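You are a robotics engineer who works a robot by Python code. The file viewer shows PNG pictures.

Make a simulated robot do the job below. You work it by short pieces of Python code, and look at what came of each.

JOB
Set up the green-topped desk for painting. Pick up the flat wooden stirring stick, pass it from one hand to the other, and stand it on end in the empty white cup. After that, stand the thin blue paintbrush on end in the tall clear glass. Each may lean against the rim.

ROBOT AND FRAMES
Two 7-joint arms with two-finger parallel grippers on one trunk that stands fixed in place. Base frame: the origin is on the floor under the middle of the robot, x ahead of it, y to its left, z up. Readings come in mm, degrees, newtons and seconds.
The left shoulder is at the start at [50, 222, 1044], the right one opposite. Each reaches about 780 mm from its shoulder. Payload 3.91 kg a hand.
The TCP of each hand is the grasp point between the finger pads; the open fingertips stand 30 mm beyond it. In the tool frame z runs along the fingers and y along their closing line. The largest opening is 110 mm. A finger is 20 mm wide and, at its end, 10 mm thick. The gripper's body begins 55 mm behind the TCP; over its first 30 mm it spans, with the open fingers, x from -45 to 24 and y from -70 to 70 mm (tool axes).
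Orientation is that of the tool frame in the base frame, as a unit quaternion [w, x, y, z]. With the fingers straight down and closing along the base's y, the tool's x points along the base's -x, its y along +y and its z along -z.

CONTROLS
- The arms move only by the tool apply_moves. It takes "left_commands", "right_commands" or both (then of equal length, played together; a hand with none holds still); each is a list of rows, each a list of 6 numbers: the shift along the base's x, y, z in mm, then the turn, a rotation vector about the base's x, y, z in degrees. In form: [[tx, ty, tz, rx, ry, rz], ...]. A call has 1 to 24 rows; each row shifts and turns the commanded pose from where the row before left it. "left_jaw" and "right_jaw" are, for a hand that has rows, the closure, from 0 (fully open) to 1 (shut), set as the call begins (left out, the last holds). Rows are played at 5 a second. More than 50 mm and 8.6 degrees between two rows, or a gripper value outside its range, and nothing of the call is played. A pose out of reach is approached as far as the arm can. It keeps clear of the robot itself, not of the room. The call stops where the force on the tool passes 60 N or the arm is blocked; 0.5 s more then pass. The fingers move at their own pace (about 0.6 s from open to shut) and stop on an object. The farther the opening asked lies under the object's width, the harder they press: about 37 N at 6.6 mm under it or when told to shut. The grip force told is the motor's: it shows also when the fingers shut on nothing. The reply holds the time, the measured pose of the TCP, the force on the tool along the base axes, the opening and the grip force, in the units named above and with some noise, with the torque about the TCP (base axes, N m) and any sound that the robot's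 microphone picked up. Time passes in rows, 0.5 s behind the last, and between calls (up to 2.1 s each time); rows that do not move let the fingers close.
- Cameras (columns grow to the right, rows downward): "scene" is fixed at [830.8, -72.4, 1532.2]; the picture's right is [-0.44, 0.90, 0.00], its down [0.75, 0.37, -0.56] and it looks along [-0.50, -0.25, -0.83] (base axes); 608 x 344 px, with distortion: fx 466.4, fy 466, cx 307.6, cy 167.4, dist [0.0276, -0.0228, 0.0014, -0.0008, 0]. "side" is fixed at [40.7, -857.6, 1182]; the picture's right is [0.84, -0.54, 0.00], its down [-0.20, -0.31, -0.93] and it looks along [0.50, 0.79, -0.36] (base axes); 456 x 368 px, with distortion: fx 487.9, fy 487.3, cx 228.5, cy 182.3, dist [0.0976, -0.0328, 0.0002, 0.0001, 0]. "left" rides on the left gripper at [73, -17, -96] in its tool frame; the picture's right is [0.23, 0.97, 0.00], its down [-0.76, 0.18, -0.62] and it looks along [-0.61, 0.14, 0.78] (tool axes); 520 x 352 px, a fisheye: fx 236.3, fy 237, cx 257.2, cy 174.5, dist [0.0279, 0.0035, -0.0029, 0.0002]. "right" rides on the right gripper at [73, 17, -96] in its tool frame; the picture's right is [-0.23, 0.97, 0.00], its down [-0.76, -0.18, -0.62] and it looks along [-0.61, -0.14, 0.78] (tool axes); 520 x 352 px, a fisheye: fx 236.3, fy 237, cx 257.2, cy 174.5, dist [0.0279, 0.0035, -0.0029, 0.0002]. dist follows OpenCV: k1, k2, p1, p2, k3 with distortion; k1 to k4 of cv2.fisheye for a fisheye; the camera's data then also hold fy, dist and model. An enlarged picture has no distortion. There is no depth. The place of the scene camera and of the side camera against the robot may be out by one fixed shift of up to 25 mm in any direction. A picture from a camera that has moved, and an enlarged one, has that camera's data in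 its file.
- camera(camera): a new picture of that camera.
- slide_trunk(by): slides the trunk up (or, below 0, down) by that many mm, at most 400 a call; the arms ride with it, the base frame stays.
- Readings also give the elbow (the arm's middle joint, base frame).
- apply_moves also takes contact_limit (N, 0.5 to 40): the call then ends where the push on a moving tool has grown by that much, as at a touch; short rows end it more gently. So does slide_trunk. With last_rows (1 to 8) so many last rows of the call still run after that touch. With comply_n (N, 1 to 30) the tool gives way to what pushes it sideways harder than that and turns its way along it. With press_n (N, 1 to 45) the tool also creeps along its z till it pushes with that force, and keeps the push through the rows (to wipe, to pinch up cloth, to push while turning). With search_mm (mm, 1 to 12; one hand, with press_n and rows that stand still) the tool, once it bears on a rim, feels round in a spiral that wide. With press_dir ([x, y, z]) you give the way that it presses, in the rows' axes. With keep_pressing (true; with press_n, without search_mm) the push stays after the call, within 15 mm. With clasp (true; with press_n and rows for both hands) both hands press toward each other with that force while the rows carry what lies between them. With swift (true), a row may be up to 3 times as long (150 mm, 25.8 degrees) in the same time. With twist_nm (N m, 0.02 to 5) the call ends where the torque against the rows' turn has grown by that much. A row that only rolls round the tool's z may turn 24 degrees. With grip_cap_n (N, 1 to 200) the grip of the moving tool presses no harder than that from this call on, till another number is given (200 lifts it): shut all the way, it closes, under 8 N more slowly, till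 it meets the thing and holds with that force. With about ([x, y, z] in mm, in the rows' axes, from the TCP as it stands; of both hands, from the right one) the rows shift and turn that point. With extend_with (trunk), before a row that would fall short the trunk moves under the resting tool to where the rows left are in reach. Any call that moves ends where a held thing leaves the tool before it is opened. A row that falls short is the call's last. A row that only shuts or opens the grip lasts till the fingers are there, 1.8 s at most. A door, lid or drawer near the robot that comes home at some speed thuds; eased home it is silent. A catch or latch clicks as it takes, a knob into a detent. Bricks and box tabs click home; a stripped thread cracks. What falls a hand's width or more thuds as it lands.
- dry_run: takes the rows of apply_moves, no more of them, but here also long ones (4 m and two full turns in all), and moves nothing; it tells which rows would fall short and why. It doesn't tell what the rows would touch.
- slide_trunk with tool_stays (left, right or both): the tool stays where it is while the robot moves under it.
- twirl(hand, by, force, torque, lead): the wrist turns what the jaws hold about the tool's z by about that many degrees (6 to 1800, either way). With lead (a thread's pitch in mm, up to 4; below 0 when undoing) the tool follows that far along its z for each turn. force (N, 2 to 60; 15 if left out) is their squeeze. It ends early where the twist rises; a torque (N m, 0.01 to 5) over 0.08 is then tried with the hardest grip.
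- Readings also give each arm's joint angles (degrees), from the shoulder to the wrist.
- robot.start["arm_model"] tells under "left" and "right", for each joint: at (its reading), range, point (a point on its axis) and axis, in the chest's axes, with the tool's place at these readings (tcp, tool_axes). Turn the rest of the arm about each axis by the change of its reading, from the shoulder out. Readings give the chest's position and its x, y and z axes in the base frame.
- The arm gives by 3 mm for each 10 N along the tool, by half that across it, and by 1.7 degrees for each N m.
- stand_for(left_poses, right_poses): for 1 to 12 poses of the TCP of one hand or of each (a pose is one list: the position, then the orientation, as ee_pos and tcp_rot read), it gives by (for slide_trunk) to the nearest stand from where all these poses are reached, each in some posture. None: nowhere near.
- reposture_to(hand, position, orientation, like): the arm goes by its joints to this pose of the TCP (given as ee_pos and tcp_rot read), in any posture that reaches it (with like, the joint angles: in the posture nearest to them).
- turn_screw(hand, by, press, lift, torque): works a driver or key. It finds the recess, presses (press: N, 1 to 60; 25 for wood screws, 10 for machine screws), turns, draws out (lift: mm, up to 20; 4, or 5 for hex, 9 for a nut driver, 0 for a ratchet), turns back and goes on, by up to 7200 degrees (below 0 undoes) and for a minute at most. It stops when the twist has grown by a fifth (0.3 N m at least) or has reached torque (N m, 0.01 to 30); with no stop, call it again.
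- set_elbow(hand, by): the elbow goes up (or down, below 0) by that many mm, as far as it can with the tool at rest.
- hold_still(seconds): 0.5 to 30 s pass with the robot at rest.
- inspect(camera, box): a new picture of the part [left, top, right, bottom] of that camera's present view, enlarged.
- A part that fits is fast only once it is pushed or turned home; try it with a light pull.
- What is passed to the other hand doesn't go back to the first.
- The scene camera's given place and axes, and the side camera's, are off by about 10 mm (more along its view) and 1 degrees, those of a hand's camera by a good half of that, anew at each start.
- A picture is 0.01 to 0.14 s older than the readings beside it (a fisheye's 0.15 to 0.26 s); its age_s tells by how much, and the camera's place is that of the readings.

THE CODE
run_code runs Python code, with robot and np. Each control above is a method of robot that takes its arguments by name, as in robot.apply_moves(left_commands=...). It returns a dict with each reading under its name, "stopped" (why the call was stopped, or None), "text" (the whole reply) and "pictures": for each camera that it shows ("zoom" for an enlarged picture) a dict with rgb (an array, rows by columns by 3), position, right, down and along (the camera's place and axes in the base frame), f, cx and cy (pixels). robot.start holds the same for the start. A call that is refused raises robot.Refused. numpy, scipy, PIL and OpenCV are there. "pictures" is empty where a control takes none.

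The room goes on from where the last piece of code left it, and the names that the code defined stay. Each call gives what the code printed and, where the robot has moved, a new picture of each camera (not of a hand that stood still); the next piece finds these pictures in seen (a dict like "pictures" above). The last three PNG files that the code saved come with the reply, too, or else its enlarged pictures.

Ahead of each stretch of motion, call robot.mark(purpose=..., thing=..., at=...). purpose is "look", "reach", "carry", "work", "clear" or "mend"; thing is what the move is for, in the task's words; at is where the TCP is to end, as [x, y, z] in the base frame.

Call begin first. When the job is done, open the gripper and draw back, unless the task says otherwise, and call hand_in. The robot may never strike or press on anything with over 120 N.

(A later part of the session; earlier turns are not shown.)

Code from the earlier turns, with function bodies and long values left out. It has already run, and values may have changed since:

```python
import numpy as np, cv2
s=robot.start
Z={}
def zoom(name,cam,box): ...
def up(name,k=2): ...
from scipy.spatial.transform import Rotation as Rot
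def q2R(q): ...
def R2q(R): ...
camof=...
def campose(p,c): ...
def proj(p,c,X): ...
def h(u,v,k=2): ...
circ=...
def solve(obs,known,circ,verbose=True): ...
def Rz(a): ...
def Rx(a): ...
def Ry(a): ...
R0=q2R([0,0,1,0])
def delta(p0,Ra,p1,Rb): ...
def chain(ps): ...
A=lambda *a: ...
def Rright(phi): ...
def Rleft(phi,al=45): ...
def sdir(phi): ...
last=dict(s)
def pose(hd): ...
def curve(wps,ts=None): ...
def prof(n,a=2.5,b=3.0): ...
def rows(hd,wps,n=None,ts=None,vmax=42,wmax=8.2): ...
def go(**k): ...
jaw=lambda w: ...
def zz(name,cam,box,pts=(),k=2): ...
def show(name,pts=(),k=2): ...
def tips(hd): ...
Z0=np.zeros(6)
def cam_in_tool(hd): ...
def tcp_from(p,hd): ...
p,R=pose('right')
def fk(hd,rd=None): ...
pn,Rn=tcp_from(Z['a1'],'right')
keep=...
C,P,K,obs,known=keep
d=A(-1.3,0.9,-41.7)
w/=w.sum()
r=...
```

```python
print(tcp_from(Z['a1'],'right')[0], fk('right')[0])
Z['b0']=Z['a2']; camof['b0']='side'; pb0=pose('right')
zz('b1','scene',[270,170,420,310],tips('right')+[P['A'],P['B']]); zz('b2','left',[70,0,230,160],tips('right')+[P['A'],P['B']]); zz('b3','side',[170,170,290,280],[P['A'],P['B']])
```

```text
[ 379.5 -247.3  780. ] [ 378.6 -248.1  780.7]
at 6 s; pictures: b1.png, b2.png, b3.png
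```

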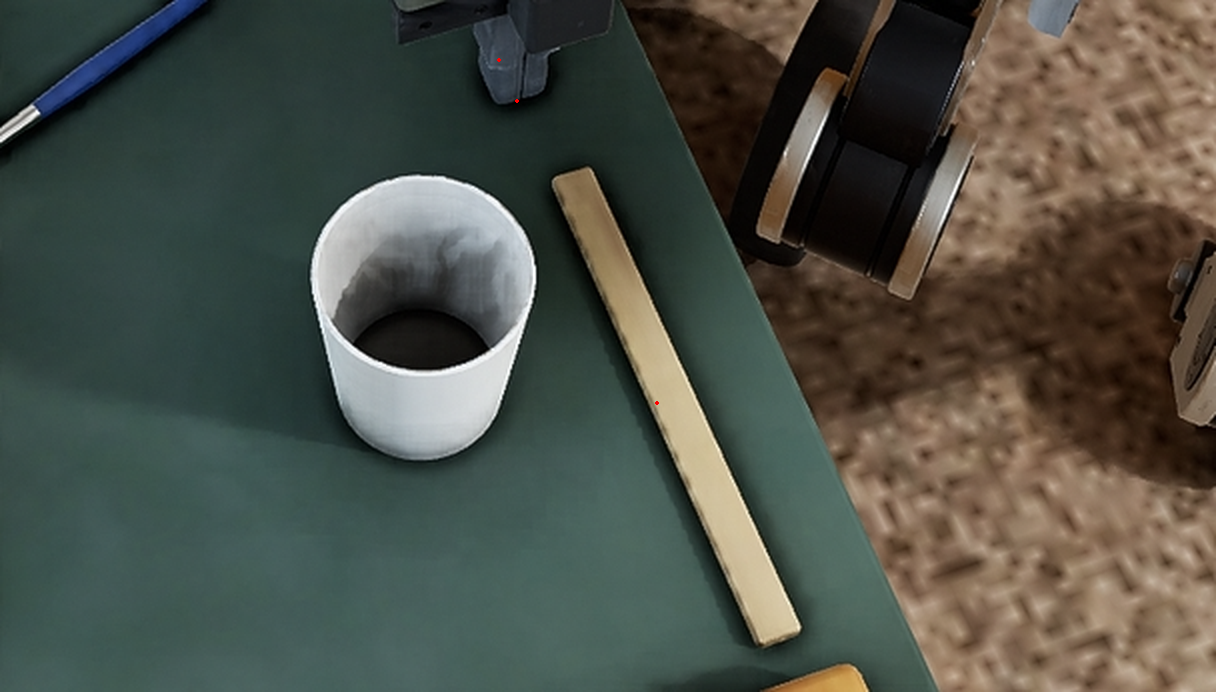

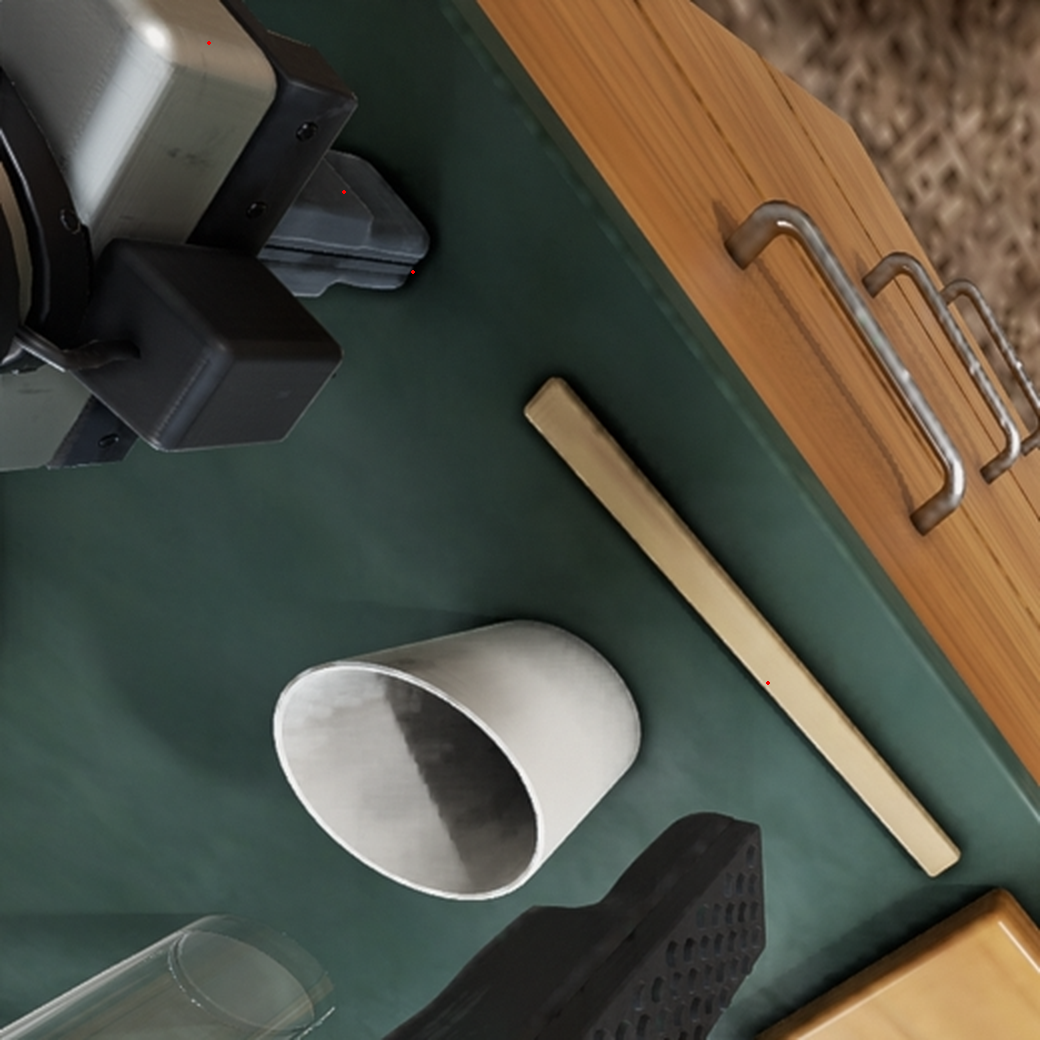

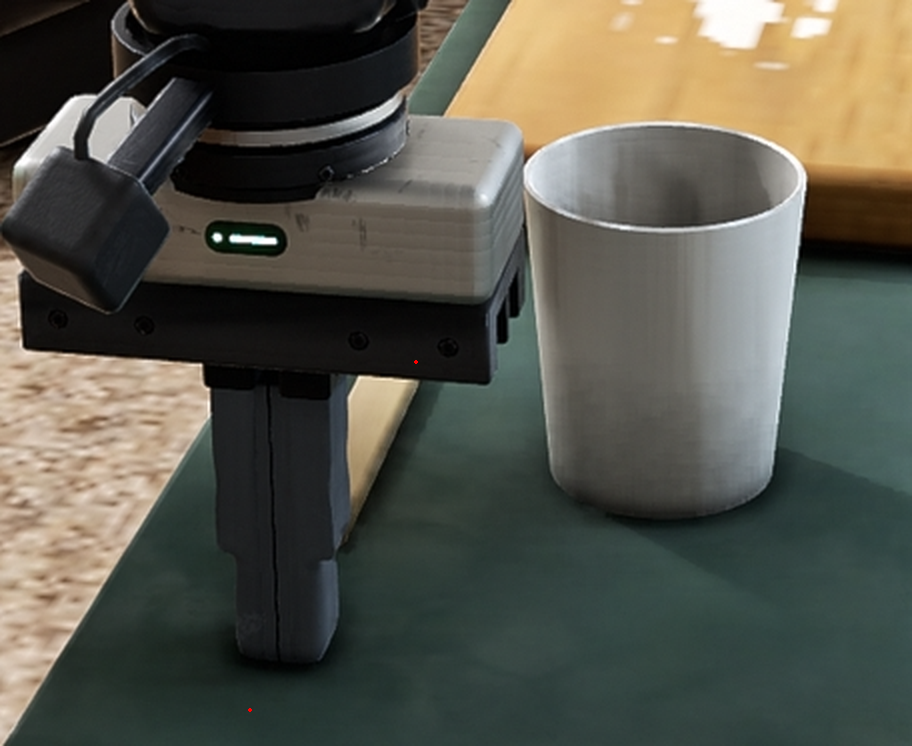

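```python
pp,Rn=pose('right'); T=lambda a,b: pp+Rn@A(a,b,30)
known+=[(T(10,0),'b0',h(399,491)),(T(10,0),'b3',h(277,661)),(T(-10,0),'b1',h(521,101)),(T(-10,0),'b2',h(413,265))]
obs+=[('A2','b1',h(572,172.5)),('B2','b1',h(780,635)),('A2','b2',h(537,396)),('B2','b2',h(945,867))]
circ+=[('cup','b1',[h(*a) for a in [(311,272),(424,175),(537,275),(424,376)]]),('cup','b3',[h(*a) for a in [(523,171),(662,121),(806,178),(664,232)]])]
C,P,K=solve(obs,known,circ)
def onz(name,uv,z):
    p=Z[name]; o,R=campose(p,C[camof[name]]); d=R@A((uv[0]-p['cx'])/p['f'],(uv[1]-p['cy'])/p['f'],1); return o+d*(z-o[2])/d[2]
for nm,uv in [('b3',(22,348)),('b3',(495,384)),('b3',(523,315)),('b1',(398,45))]:
    print(Rn.T@(onz(nm,h(*uv),pp[2]+55)-pp))
u2=P['B2']-P['A2']; L=np.linalg.norm(u2); u2[2]=0; u2/=np.linalg.norm(u2); yaw2=np.degrees(np.arctan2(u2[1],u2[0])); print(L,yaw2)
an=np.linspace(0,6.283,360); k=K['cup']; rim=np.stack([k[0]+k[3]*np.cos(an),k[1]+k[3]*np.sin(an),k[2]+0*an],1)
def boxd(X,lo,hi): return np.linalg.norm(np.maximum(0,np.maximum(A(*lo)-X,X-A(*hi))),axis=1).min()
for ga in (18,22,26,32):
    for pit in (0,10,15,20):
        R=Rz(yaw2)@Ry(-pit)@R0; tip=P['A2']+ga*u2; tip[2]=749.5+10*np.sin(np.radians(pit)); t=tip-30*R[:,2]
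        X=(rim-t)@R; print(ga,pit,round(boxd(X,(-21,-60,-100),(21,60,-55)),1),round(boxd(X,(-45,-70,-100),(24,70,-55)),1))
```

```text
scene [-2.21, 2.7, 18.53, 0.16, 0.65, -0.75]
side [-0.55, 12.97, -1.95, 0.07, -0.15, 0.73]
left [-0.74, -4.36, 12.63, -0.3, -0.57, 0.21]
right [0.82, 15.49, 1.52, 2.58, 0.76, 0.15]
A [ 350.9 -276.7  755. ] [0.7 0.7 1.3]
A2 [ 410.  -207.2  756.7] [0.7 0.8 1.6]
B [ 481.1 -141.6  755.9] [0.7 0.7 1.1]
B2 [539.6 -72.  756.1] [1.  0.8 1.7]
D [ 243.6 -304.9  747. ] [1.1 1.  1.6]
F [ 478.3 -400.8  756.1] [0.8 0.9 1.1]
G [ 506.8 -411.7  756.5] [0.8 1.  1.2]
H [ 323.6 -344.2  751.7] [0.8 0.8 1.1]
T [ 533.6 -421.7  756.3] [0.9 1.1 1.3]
cup [ 509.  -221.6  834.7   36.8] [0.5 0.7 0.8 0.2]
gl [ 664.6 -374.3  899.4   32. ] [1.  1.5 1.3 0.2]
[  0.2   0.3  -0.    0.3   0.6   0.1  -0.2   3.6   0.1   0.2   0.2  -0.3
  -0.7   0.1  -3.6  -1.8   0.1  -0.3   0.8   0.2   0.5  -0.2   1.   -0.2
   0.3   0.4  -0.8   1.9   0.2   0.2  -0.5   0.5  -0.3  -0.1   0.7  -0.9
  -0.4  -0.   -0.5   0.5  -0.7  -0.5  -0.3  -0.4  -0.1  -0.2  -0.   -0.9
  -0.8   1.4   0.9   2.9  -0.8   0.4  -1.  -41.8   0.    0.    0.    0.
  -0.   -0.   -0.   -0.    0.4   0.    1.1  -0.4  -0.5  -0.4   0.3   0.2
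  -1.   -0.2   0.8   0.6   0.9   0.2  -0.1  -0.    1.2 -12.7   1.1 -11.3
  -0.1  -0.6  -0.    1.    4.8 -13.7   4.3 -12.6   0.1  -0.6  -0.4   0.2
   0.3 -13.5  -0.6 -13.3   0.4   0.1  -0.6   0.6   5.9   6.3  -2.3   7.9
  -1.2  12.1   1.3   0.9   1.8   0.9  -0.9   0.    0.3   0.9  -0.1  -0.9
   0.5  -0.1   0.2  -0.2   0.6   0.5  -0.   -0.2  -1.    0.   -0.2   1.3
  -0.2   0.9  -1.2   0.1  -0.9   0.2   0.7  -0.1   0.2  -0.2   0.3   0.4
  -0.4  -0. ]
[ 20.2  57.5 -55.2]
[ 20.  -54.2 -54.9]
[-17.  -54.1 -54.8]
[-21.6 -54.3 -54.8]
187.26900684955623 46.19850307947087
18 0 0.0 0.0
18 10 5.3 3.7
18 15 11.3 6.5
18 20 17.9 9.8
22 0 0.0 0.0
22 10 3.8 3.0
22 15 8.3 5.5
22 20 14.4 8.5
26 0 0.0 0.0
26 10 3.1 2.3
26 15 5.9 4.4
26 20 11.2 7.1
32 0 0.0 0.0
32 10 2.1 1.3
32 15 4.1 2.9
32 20 7.0 5.1
at 6 s; pictures: none, as the robot has not moved
```

```python
# restore the camera data of two overwritten enlargements, refit
Z['a2']=robot.inspect(camera='side',box=[165,205,255,285])['pictures']['zoom']
pa=dict(Z['a1']); pa['position']=pa['position']-tcp_from(pa,'right')[0]+pn; Z['a1']=pa
C,P,K=solve(obs,known,circ,False)
for n in P: print(n,P[n])
print(K,C)
u=P['B2']-P['A2']; L=np.linalg.norm(u); u[2]=0; u/=np.linalg.norm(u); yaw=np.degrees(np.arctan2(u[1],u[0])); v=Rz(-90)@u; print(L,yaw)
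pit=15; Rg=Rz(yaw)@Ry(-pit)@R0; tip=P['A2']+25*u; tip[2]=750.0+10*np.sin(np.radians(pit)); tg=tip-30*Rg[:,2]
print(tg)
robot.mark(purpose='mend',thing='flat wooden stirring stick',at=[float(x) for x in tg])
p0=pose('right')[0]
rw=rows('right',[(p0+10*u+A(0,0,14),Rz(yaw)@Ry(-4)@R0),(tg-12*u+A(0,0,20),Rz(yaw)@Ry(-14)@R0),(tg+A(0,0,10),Rg)],n=6)
print(np.array(rw)); dr=robot.dry_run(right_commands=rw+[[0,0,-10,0,0,0]])['text']; print(dr)
if dr.startswith('every'):
    go(right_commands=rw,right_jaw=jaw(36))
    pts=tips('right')+[P['A2'],P['B2']]
    zz('c1','right',[190,80,330,220],pts); zz('c2','side',[180,180,270,270],pts); zz('c3','left',[70,0,200,140],pts)
```

```text
A [ 350.9 -276.5  755.2]
A2 [ 409.8 -207.3  756. ]
B [ 480.9 -141.8  754.5]
B2 [539.5 -72.  755.2]
D [ 243.7 -305.2  746.3]
F [ 478.2 -401.2  755.2]
G [ 506.7 -412.2  755.6]
H [ 323.  -344.3  750.6]
T [ 533.7 -422.2  755.3]
{'cup': array([ 508.9, -221.9,  833.7,   36.9]), 'gl': array([ 664.8, -374.9,  898.7,   32. ])} {'scene': array([-2.8,  2.6, 17.9,  0.1,  0.7, -0.8]), 'side': array([-0.2, 12. , -3.4, -0.1, -0.2,  0.7]), 'left': array([-0.9, -4.3, 12.9, -0.2, -0.5,  0.2]), 'right': array([ 4.8, -2.8,  4.9,  0.3,  0.2,  0.3])}
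187.5187282363777 46.20437108564384
[ 421.7 -194.9  781.6]
[[ 2.2  2.1  6.2  1.1 -0.9  0. ]
 [ 6.3  7.   8.8  2.5 -2.2  0. ]
 [12.  17.   4.8  3.9 -3.7  0. ]
 [11.6 15.9  1.7  2.6 -2.5 -0. ]
 [ 7.   7.7 -5.7  0.7 -0.7 -0. ]
 [ 2.7  2.7 -4.3  0.2 -0.2 -0. ]]
every row is in reach
time: 8.0
left_ee_pos: [427.6, -10.7, 1018.4]
left_tcp_rot: [0.0, 0.0, 1.0, 0.0]
left_wrist_force: [-0.1, -0.3, -0.7]
left_moment: [0.02, 0.01, 0.01]
left_gripper_width: 110.0
left_grip_force: 0.0
left_joint angles: [100.4, 8.0, -72.1, 80.3, -82.5, 110.6, -104.7]
left_elbow: [342.8, 248.7, 1105.0]
right_ee_pos: [422.0, -194.3, 792.4]
right_tcp_rot: [0.117, -0.389, 0.912, 0.051]
right_wrist_force: [0.1, 1.1, 0.1]
right_moment: [0.01, -0.02, 0.01]
right_gripper_width: 36.3
right_grip_force: 0.0
right_joint angles: [-57.2, 138.5, 33.6, 115.7, 96.0, -36.8, 15.4]
right_elbow: [253.3, -409.1, 1155.2]
right joints allow a turn about the tool's z of: [160.0, -180.0]
trunk travel left (down, up): [-286.0, 197.0]
chest position: [-0.6, -0.6, 1044.1]
chest axes: [[1.0, 0.0, 0.0], [0.0, 1.0, 0.0001], [0.0, -0.0001, 1.0]]
at 8 s; pictures: scene, right, side, c1.png, c2.png, c3.png
```

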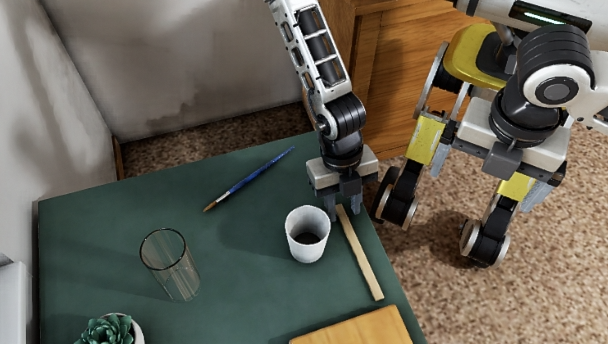

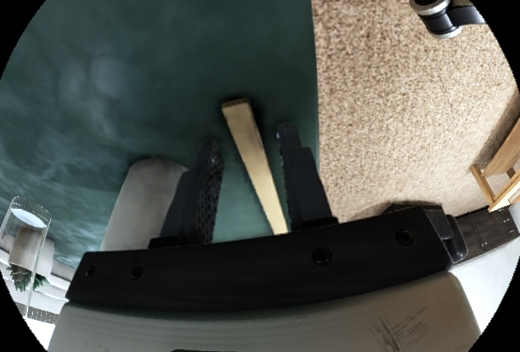

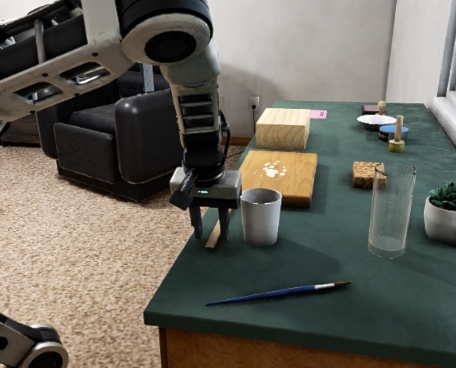

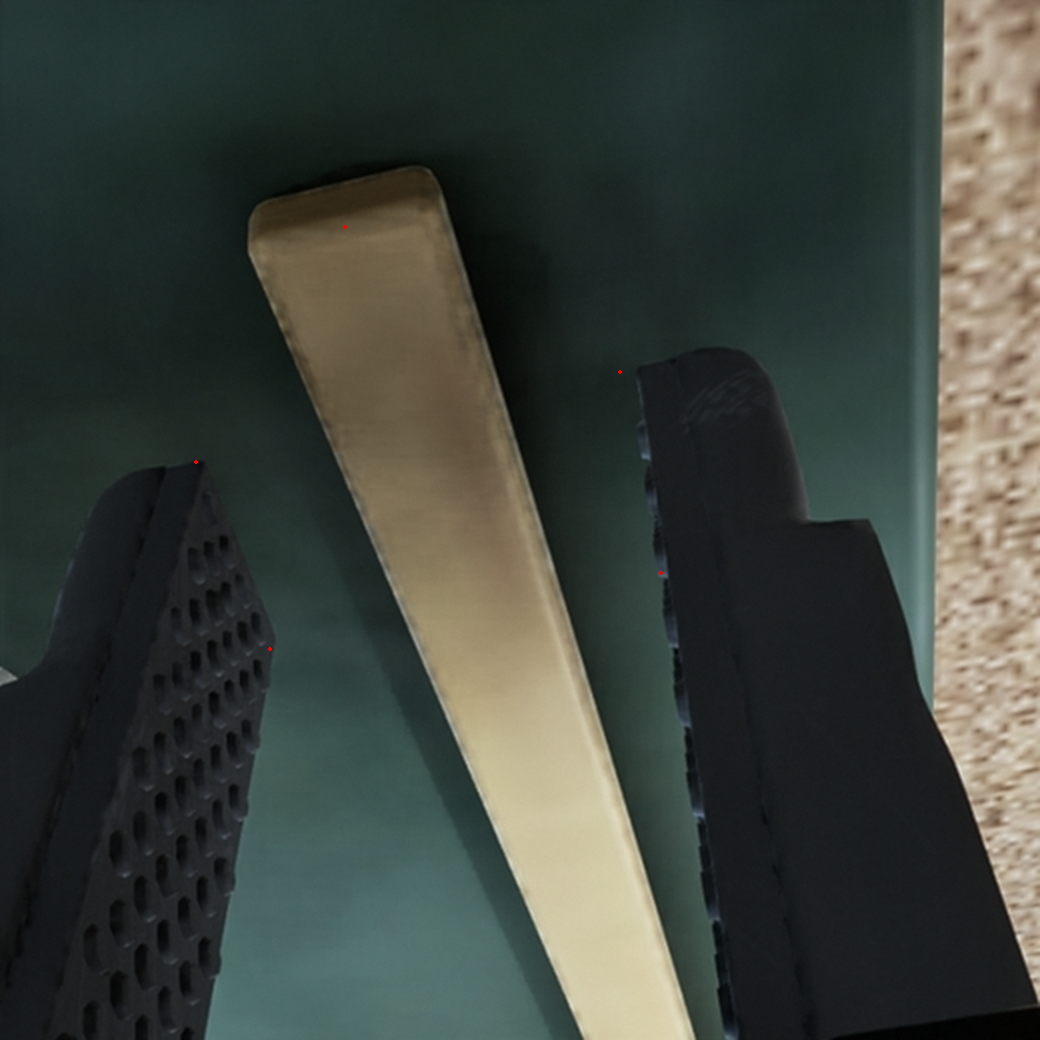

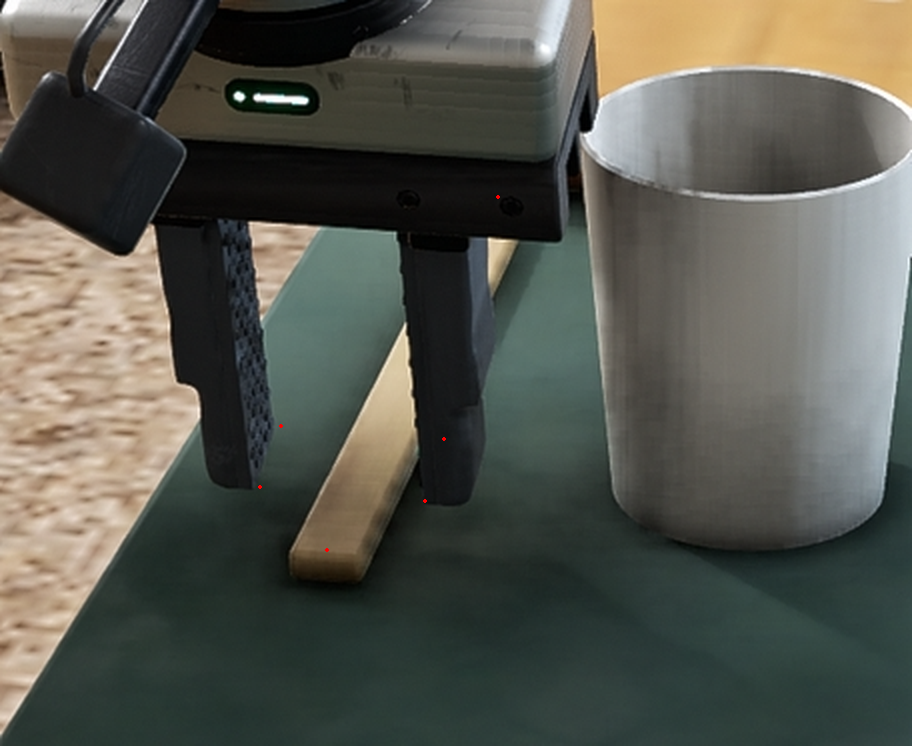

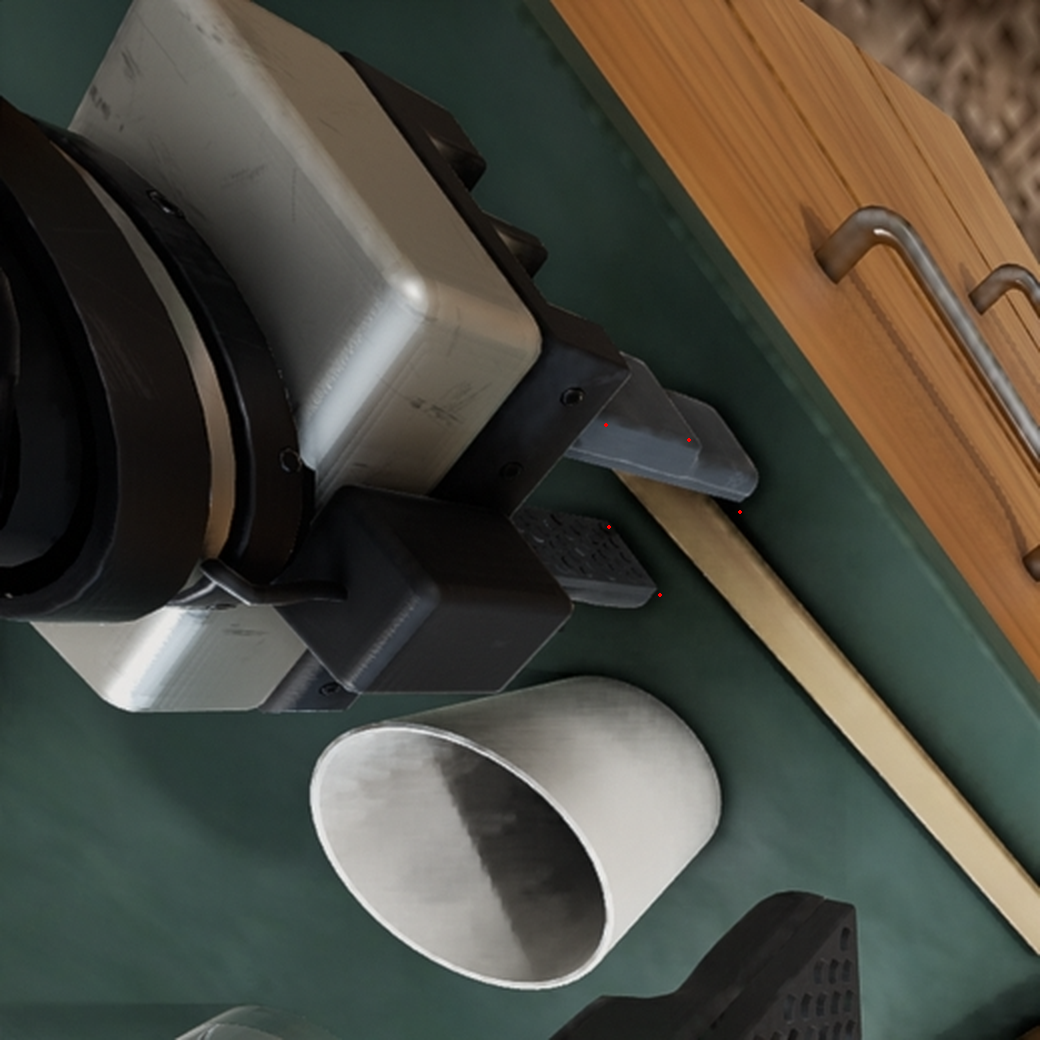

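```python
d=0.8*v+A(0,0,-11.8)
r=go(right_commands=[list(d*k)+[0,0,0] for k in (.4,.36,.24)],contact_limit=3)
print(r['stopped'])
zz('d1','right',[190,80,330,220],[P['A2']+10*u])
x,y=proj(Z['d1'],C['right'],P['A2']+10*u)[0].astype(int); px=Z['d1']['rgb'][y-3:y+4,x-3:x+4].mean((0,1)); print(px)
if px[0]>px[1] and abs(r['right_wrist_force'][2])<5:
    r=go(right_commands=[[0]*6],right_jaw=1.0,grip_cap_n=25)
zz('d2','right',[190,80,330,220],[P['A2']]); zz('d3','side',[180,180,270,270],[P['A2']])
```

```text
time: 9.0
left_ee_pos: [427.5, -10.6, 1018.5]
left_tcp_rot: [0.0, 0.0, 1.0, 0.0]
left_wrist_force: [0.2, -1.2, 0.1]
left_moment: [0.01, -0.02, 0.01]
left_gripper_width: 110.0
left_grip_force: 0.1
left_joint angles: [100.4, 8.0, -72.1, 80.3, -82.5, 110.6, -104.7]
left_elbow: [342.8, 248.7, 1105.0]
right_ee_pos: [420.4, -194.9, 782.2]
right_tcp_rot: [0.117, -0.389, 0.912, 0.051]
right_wrist_force: [-1.1, 0.0, 2.5]
right_moment: [-0.05, 0.01, 0.01]
right_gripper_width: 35.9
right_grip_force: 0.1
right_joint angles: [-58.7, 138.9, 32.8, 115.3, 94.1, -35.2, 16.7]
right_elbow: [256.0, -412.9, 1149.7]
right joints allow a turn about the tool's z of: [160.0, -180.0]
trunk travel left (down, up): [-286.0, 197.0]
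chest position: [-0.8, -0.6, 1044.1]
chest axes: [[1.0, 0.0, 0.0002], [0.0, 1.0, -0.0001], [-0.0002, 0.0001, 1.0]]
None
[92.2 80.2 60.5]
time: 10.2
left_ee_pos: [427.5, -10.5, 1018.5]
left_tcp_rot: [0.0, 0.0, 1.0, 0.0]
left_wrist_force: [0.0, -0.9, -0.2]
left_mean force: [-0.18, -0.18, 0.18]
left_moment: [0.01, -0.02, 0.02]
left_gripper_width: 110.0
left_grip_force: 0.1
left_joint angles: [100.4, 8.0, -72.1, 80.3, -82.5, 110.6, -104.7]
left_elbow: [342.8, 248.7, 1105.0]
right_ee_pos: [420.0, -194.7, 782.2]
right_tcp_rot: [0.118, -0.39, 0.912, 0.05]
right_wrist_force: [0.1, -0.1, 3.1]
right_mean force: [-0.43, -0.17, 2.71]
right_moment: [0.01, 0.05, 0.04]
right_gripper_width: 14.7
right_grip_force: 23.6
right_joint angles: [-58.7, 139.0, 32.8, 115.5, 93.8, -35.2, 16.9]
right_elbow: [257.8, -406.5, 1150.0]
right joints allow a turn about the tool's z of: [160.0, -180.0]
trunk travel left (down, up): [-286.0, 197.0]
chest position: [-0.8, -0.5, 1044.1]
chest axes: [[1.0, 0.0, 0.0002], [0.0, 1.0, -0.0001], [-0.0002, 0.0001, 1.0]]
at 10 s; pictures: scene, right, side, d1.png, d2.png, d3.png
```

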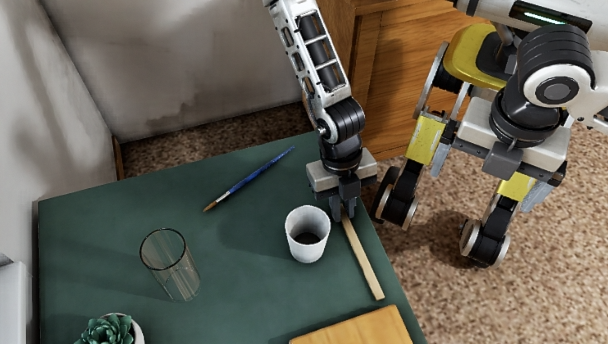

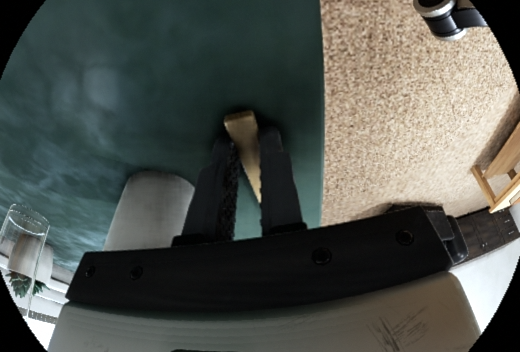

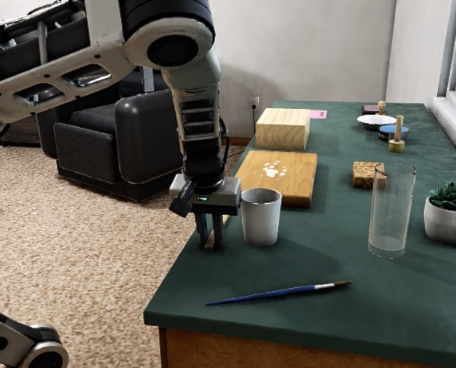

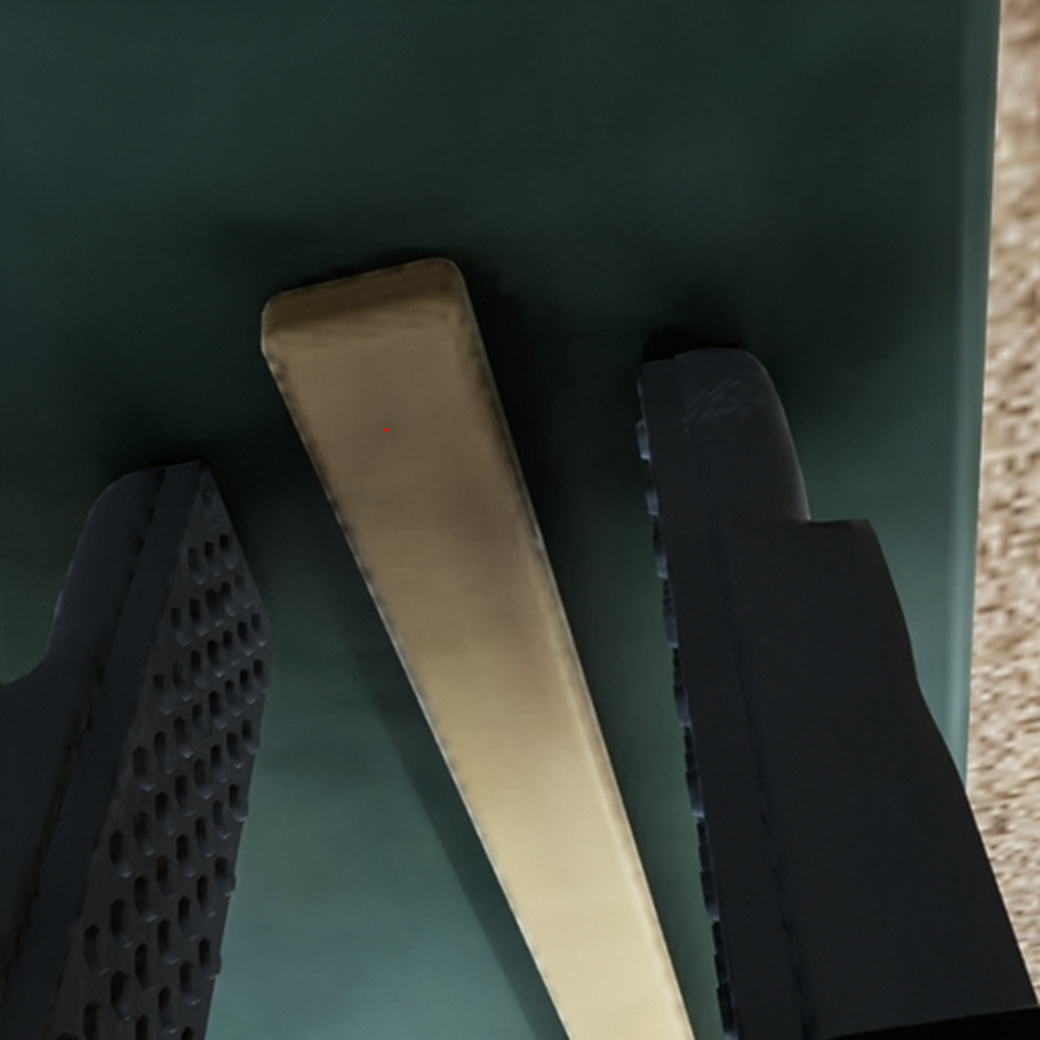

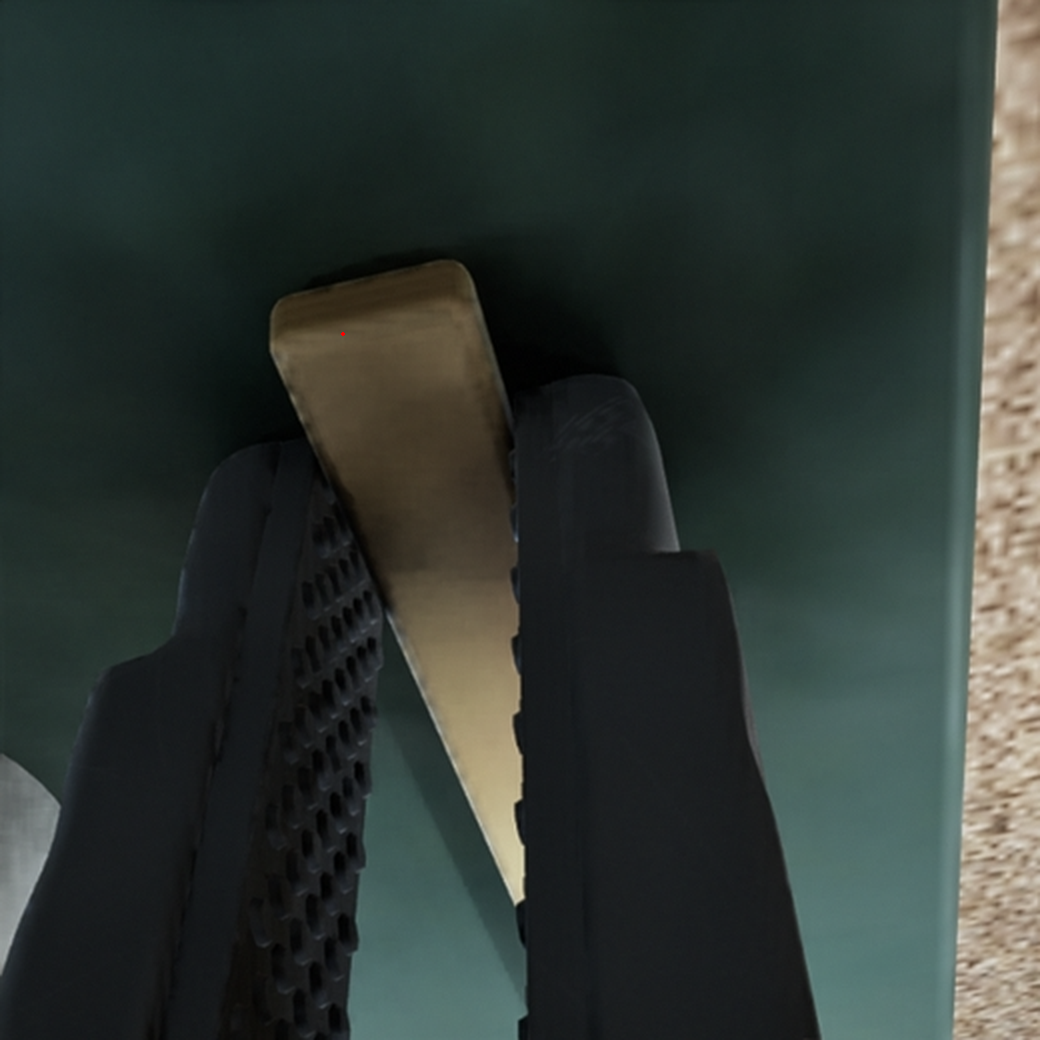

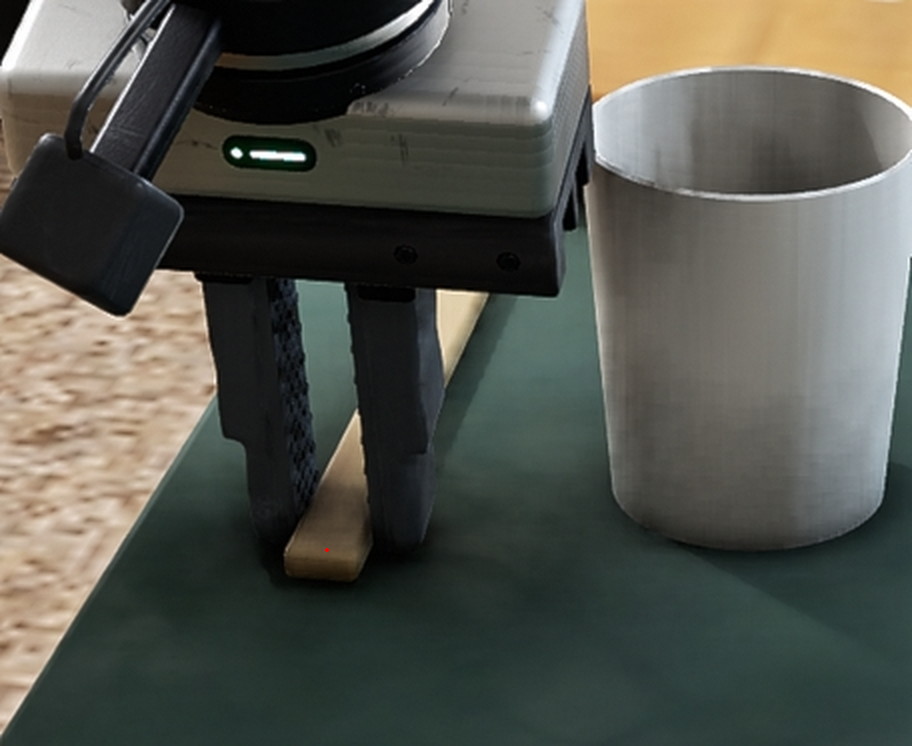

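```python
pg,Rg=pose('right')
Am=P['A2'].copy(); Am[2]=753.3
At=Rg.T@(Am-pg); At[1]=0; st=Rg.T@u; st[1]=0; print(At,st*100)
phi=60; Ah=A(425,-192,862)
Rh=Rright(phi+15); pr=Ah-Rh@At
pl=Ah+163*sdir(phi)-12*Rleft(phi)[:,2]
print(pr,pl)
wr=[(pg+A(-1,0,28),Rright(19)),(pr,Rh)]
rr=rows('right',wr,n=13,ts=[0,.14,1]); rl=rows('left',[(pl-55*v+A(0,0,5),Rleft(phi))],n=13)
print(np.array(rr)); print(np.array(rl))
pc=A(516,-215,755)+163*sdir(76)-12*Rleft(76)[:,2]; pc0=A(509,-222,850)+163*sdir(76)-12*Rleft(76)[:,2]
ex=chain([(pl-55*v+A(0,0,5),Rleft(phi)),(pl,Rleft(phi)),(pl,Rleft(phi)),(pc0,Rleft(76)),(pc,Rleft(76))])
er=chain([(pr,Rh),(pr,Rh),(pr-60*Rh[:,2],Rh),(pr-60*Rh[:,2],Rh),(pr-60*Rh[:,2],Rh)])
dr=robot.dry_run(right_commands=rr+er,left_commands=rl+ex)['text']; print(dr)
if dr.startswith('every'):
    robot.mark(purpose='carry',thing='flat wooden stirring stick',at=[float(x) for x in pr])
    go(right_commands=rr,left_commands=rl,left_jaw=jaw(40))
    p,R=pose('right'); pts=[p+R@(At+k*st) for k in (0,60,120,163,187.5)]+tips('left')+tips('right')
    zz('e1','left',[130,20,390,260],pts); zz('e2','side',[150,50,330,200],pts); zz('e3','scene',[300,130,480,250],pts)
```

```text
[23.   0.  23.8] [-96.7   0.   25.4]
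[ 413.2 -204.3  890.4] [ 478.2 -124.2 1010.5]
[[-0.2  0.   6.2  0.5 -0.5 -0. ]
 [-0.5  0.  14.1  1.4 -1.3 -0.1]
 [-0.7 -0.  14.5  2.6 -2.4 -0. ]
 [-0.7 -0.3 13.   3.  -2.8 -0. ]
 [-0.7 -0.5 12.5  3.4 -3.2 -0. ]
 [-0.6 -0.7 11.7  3.8 -3.6 -0. ]
 [-0.6 -1.  10.6  4.2 -4.  -0. ]
 [-0.6 -1.2  9.2  4.6 -4.4 -0. ]
 [-0.6 -1.4  7.5  5.  -4.8 -0. ]
 [-0.6 -1.6  5.4  5.5 -5.3 -0. ]
 [-0.5 -1.5  2.8  5.1 -4.9 -0. ]
 [-0.3 -1.   0.8  3.3 -3.2 -0. ]
 [-0.1 -0.4  0.1  1.3 -1.2 -0. ]]
[[ 0.3 -2.1 -0.1 -1.2 -0.9 -0.8]
 [ 0.7 -5.  -0.2 -2.9 -2.  -1.9]
 [ 1.  -7.1 -0.3 -4.1 -2.9 -2.7]
 [ 1.  -7.1 -0.3 -4.1 -2.9 -2.7]
 [ 1.  -7.1 -0.3 -4.1 -2.9 -2.7]
 [ 1.  -7.1 -0.3 -4.1 -2.9 -2.7]
 [ 1.  -7.1 -0.3 -4.1 -2.9 -2.7]
 [ 1.  -7.1 -0.3 -4.1 -2.9 -2.7]
 [ 1.  -7.1 -0.3 -4.1 -2.9 -2.7]
 [ 1.  -7.1 -0.3 -4.1 -2.9 -2.7]
 [ 0.9 -6.2 -0.2 -3.5 -2.5 -2.4]
 [ 0.6 -3.8 -0.2 -2.2 -1.5 -1.5]
 [ 0.2 -1.4 -0.1 -0.8 -0.6 -0.5]]
right hand would fall short: row 15 (row 15: the arm can't take that pose from this posture; short by 47.0 mm and 0.0 degrees; another posture of the arm reaches the last pose; with extend_with the robot looks for a place from which the rows are in reach)
at 10 s; pictures: scene, side
```

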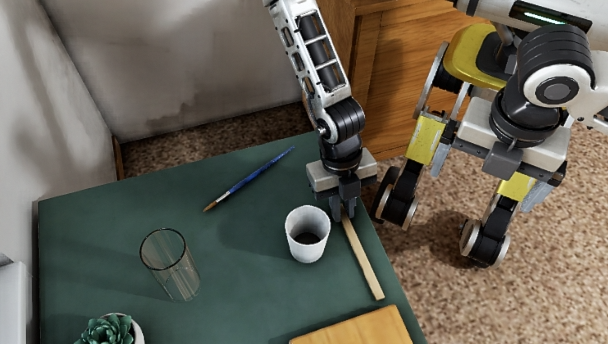

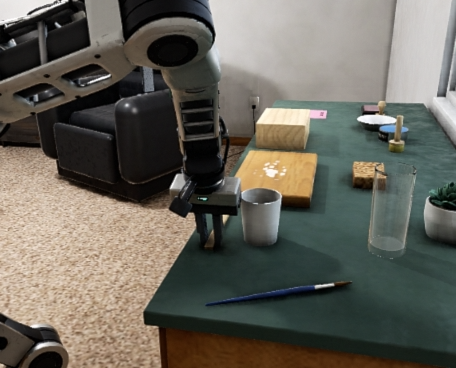

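```python
tail=[(A(478,-401,850),Rz(-20)@R0),(A(478,-401,781),Rz(-20)@R0),(A(478,-401,850),Rz(-20)@R0),(A(560,-385,1080),Rz(-10)@Ry(-75)@R0),(A(640,-373,1085),Rz(-5)@Ry(-85)@R0),(A(640,-373,930),Rz(-5)@Ry(-85)@R0),(A(570,-370,960),Rz(-5)@Ry(-85)@R0)]
for phi,Ah in [(60,A(425,-192,862)),(60,A(455,-195,865)),(50,A(425,-200,865)),(50,A(445,-205,865)),(45,A(430,-210,870)),(40,A(425,-210,875))]:
    Rh=Rright(phi+15); pr=Ah-Rh@At; pl=Ah+163*sdir(phi)-12*Rleft(phi)[:,2]
    Rr=[pose('right'),(pg+A(-1,0,28),Rright(19)),(pr,Rh),(pr,Rh),(pr-40*Rh[:,2],Rh)]+tail
    Ll=[pose('left')]*2+[(pl-55*v,Rleft(phi)),(pl,Rleft(phi)),(pl,Rleft(phi)),(pl,Rleft(phi)),(pc0,Rleft(76)),(pc,Rleft(76)),(pc-70*Rleft(76)[:,2],Rleft(76))]
    Ll+=[(A(450,-50,1000),Rleft(76))]*(len(Rr)-len(Ll))
    print(phi,Ah,robot.dry_run(right_commands=chain(Rr),left_commands=chain(Ll))['text'])
```

```text
60 [ 425. -192.  862.] right hand would fall short: row 4 (row 4: the arm can't take that pose from this posture; short by 28.0 mm and 0.0 degrees; another posture of the arm reaches the last pose; with extend_with the robot looks for a place from which the rows are in reach)
60 [ 455. -195.  865.] right hand would fall short: row 5, 6, 7, 8, 9 (row 5: joint 2, 7 at its end (1 is at the shoulder); short by 49.0 mm and 27.0 degrees; another posture of the arm reaches the last pose; with extend_with the robot looks for a place from which the rows are in reach)
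50 [ 425. -200.  865.] every row is in reach
50 [ 445. -205.  865.] every row is in reach
45 [ 430. -210.  870.] every row is in reach
40 [ 425. -210.  875.] every row is in reach
at 10 s; pictures: scene, side
```

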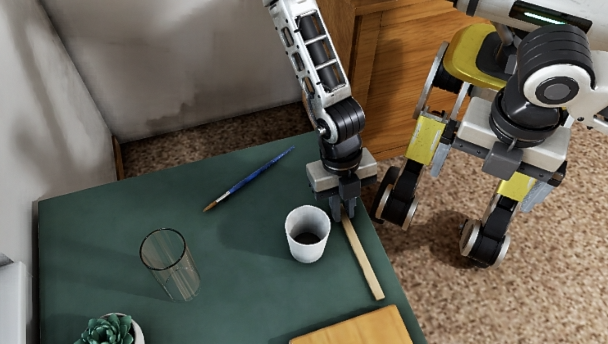

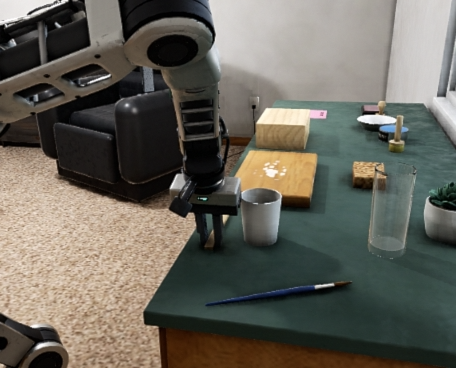

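```python
phi=45; Ah=A(425,-207,870)
Rh=Rright(phi+15); pr=Ah-Rh@At
pl=Ah+163*sdir(phi)-12*Rleft(phi)[:,2]
print(pr,pl)
rr=rows('right',[(pg+A(-1,0,28),Rright(19)),(pr,Rh)],n=12,ts=[0,.16,1]); rl=rows('left',[(pl-55*v,Rleft(phi))],n=12)
print(np.linalg.norm(np.array(rl)[:,3:],axis=1).max())
er=chain([(pr,Rh),(pr,Rh),(pr-40*Rh[:,2],Rh)]+tail)
ex=chain([(pl-55*v,Rleft(phi)),(pl,Rleft(phi)),(pl,Rleft(phi)),(pl,Rleft(phi)),(pc0,Rleft(76)),(pc,Rleft(76))]+[(A(450,-50,1000),Rleft(76))]*4)
dr=robot.dry_run(right_commands=rr+er,left_commands=rl+ex)['text']; print(dr)
if dr.startswith('every'):
    robot.mark(purpose='carry',thing='flat wooden stirring stick',at=[float(x) for x in pr])
    go(right_commands=rr,left_commands=rl,left_jaw=jaw(40))
    p,R=pose('right'); pts=[p+R@(At+k*st) for k in (0,60,120,163,187.5)]+tips('left')+tips('right')
    zz('e1','left',[130,20,390,260],pts); zz('e2','side',[150,50,330,200],pts); zz('e3','scene',[320,150,520,290],pts)
```

```text
[ 418.7 -213.6  901.9] [ 502.8 -113.6  991.3]
6.69949408888483
every row is in reach
time: 12.9
left_ee_pos: [463.4, -75.1, 991.8]
left_tcp_rot: [0.197, 0.182, 0.847, -0.459]
left_wrist_force: [-0.2, -0.4, 0.1]
left_moment: [0.01, 0.01, -0.01]
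left_gripper_width: 39.6
left_grip_force: 0.1
left_joint angles: [75.8, 25.3, -63.9, 99.8, -89.9, 52.0, -136.3]
left_elbow: [321.6, 333.9, 985.8]
right_ee_pos: [420.6, -215.9, 899.6]
right_tcp_rot: [0.462, -0.339, 0.795, 0.2]
right_wrist_force: [-0.6, 1.5, 0.1]
right_moment: [0.02, 0.0, -0.03]
right_gripper_width: 14.7
right_grip_force: 23.6
right_joint angles: [-42.0, 97.2, 28.0, 129.9, 91.1, -15.3, -6.5]
right_elbow: [94.6, -515.6, 1065.9]
left joints allow a turn about the tool's z of: [30.0, -310.0]
right joints allow a turn about the tool's z of: [240.0, -160.0]
trunk travel left (down, up): [-286.0, 197.0]
chest position: [-0.6, -0.6, 1043.6]
chest axes: [[1.0, 0.0, 0.0], [0.0, 1.0, 0.0], [0.0, 0.0, 1.0]]
at 13 s; pictures: scene, right, left, side, e1.png, e2.png, e3.png
```

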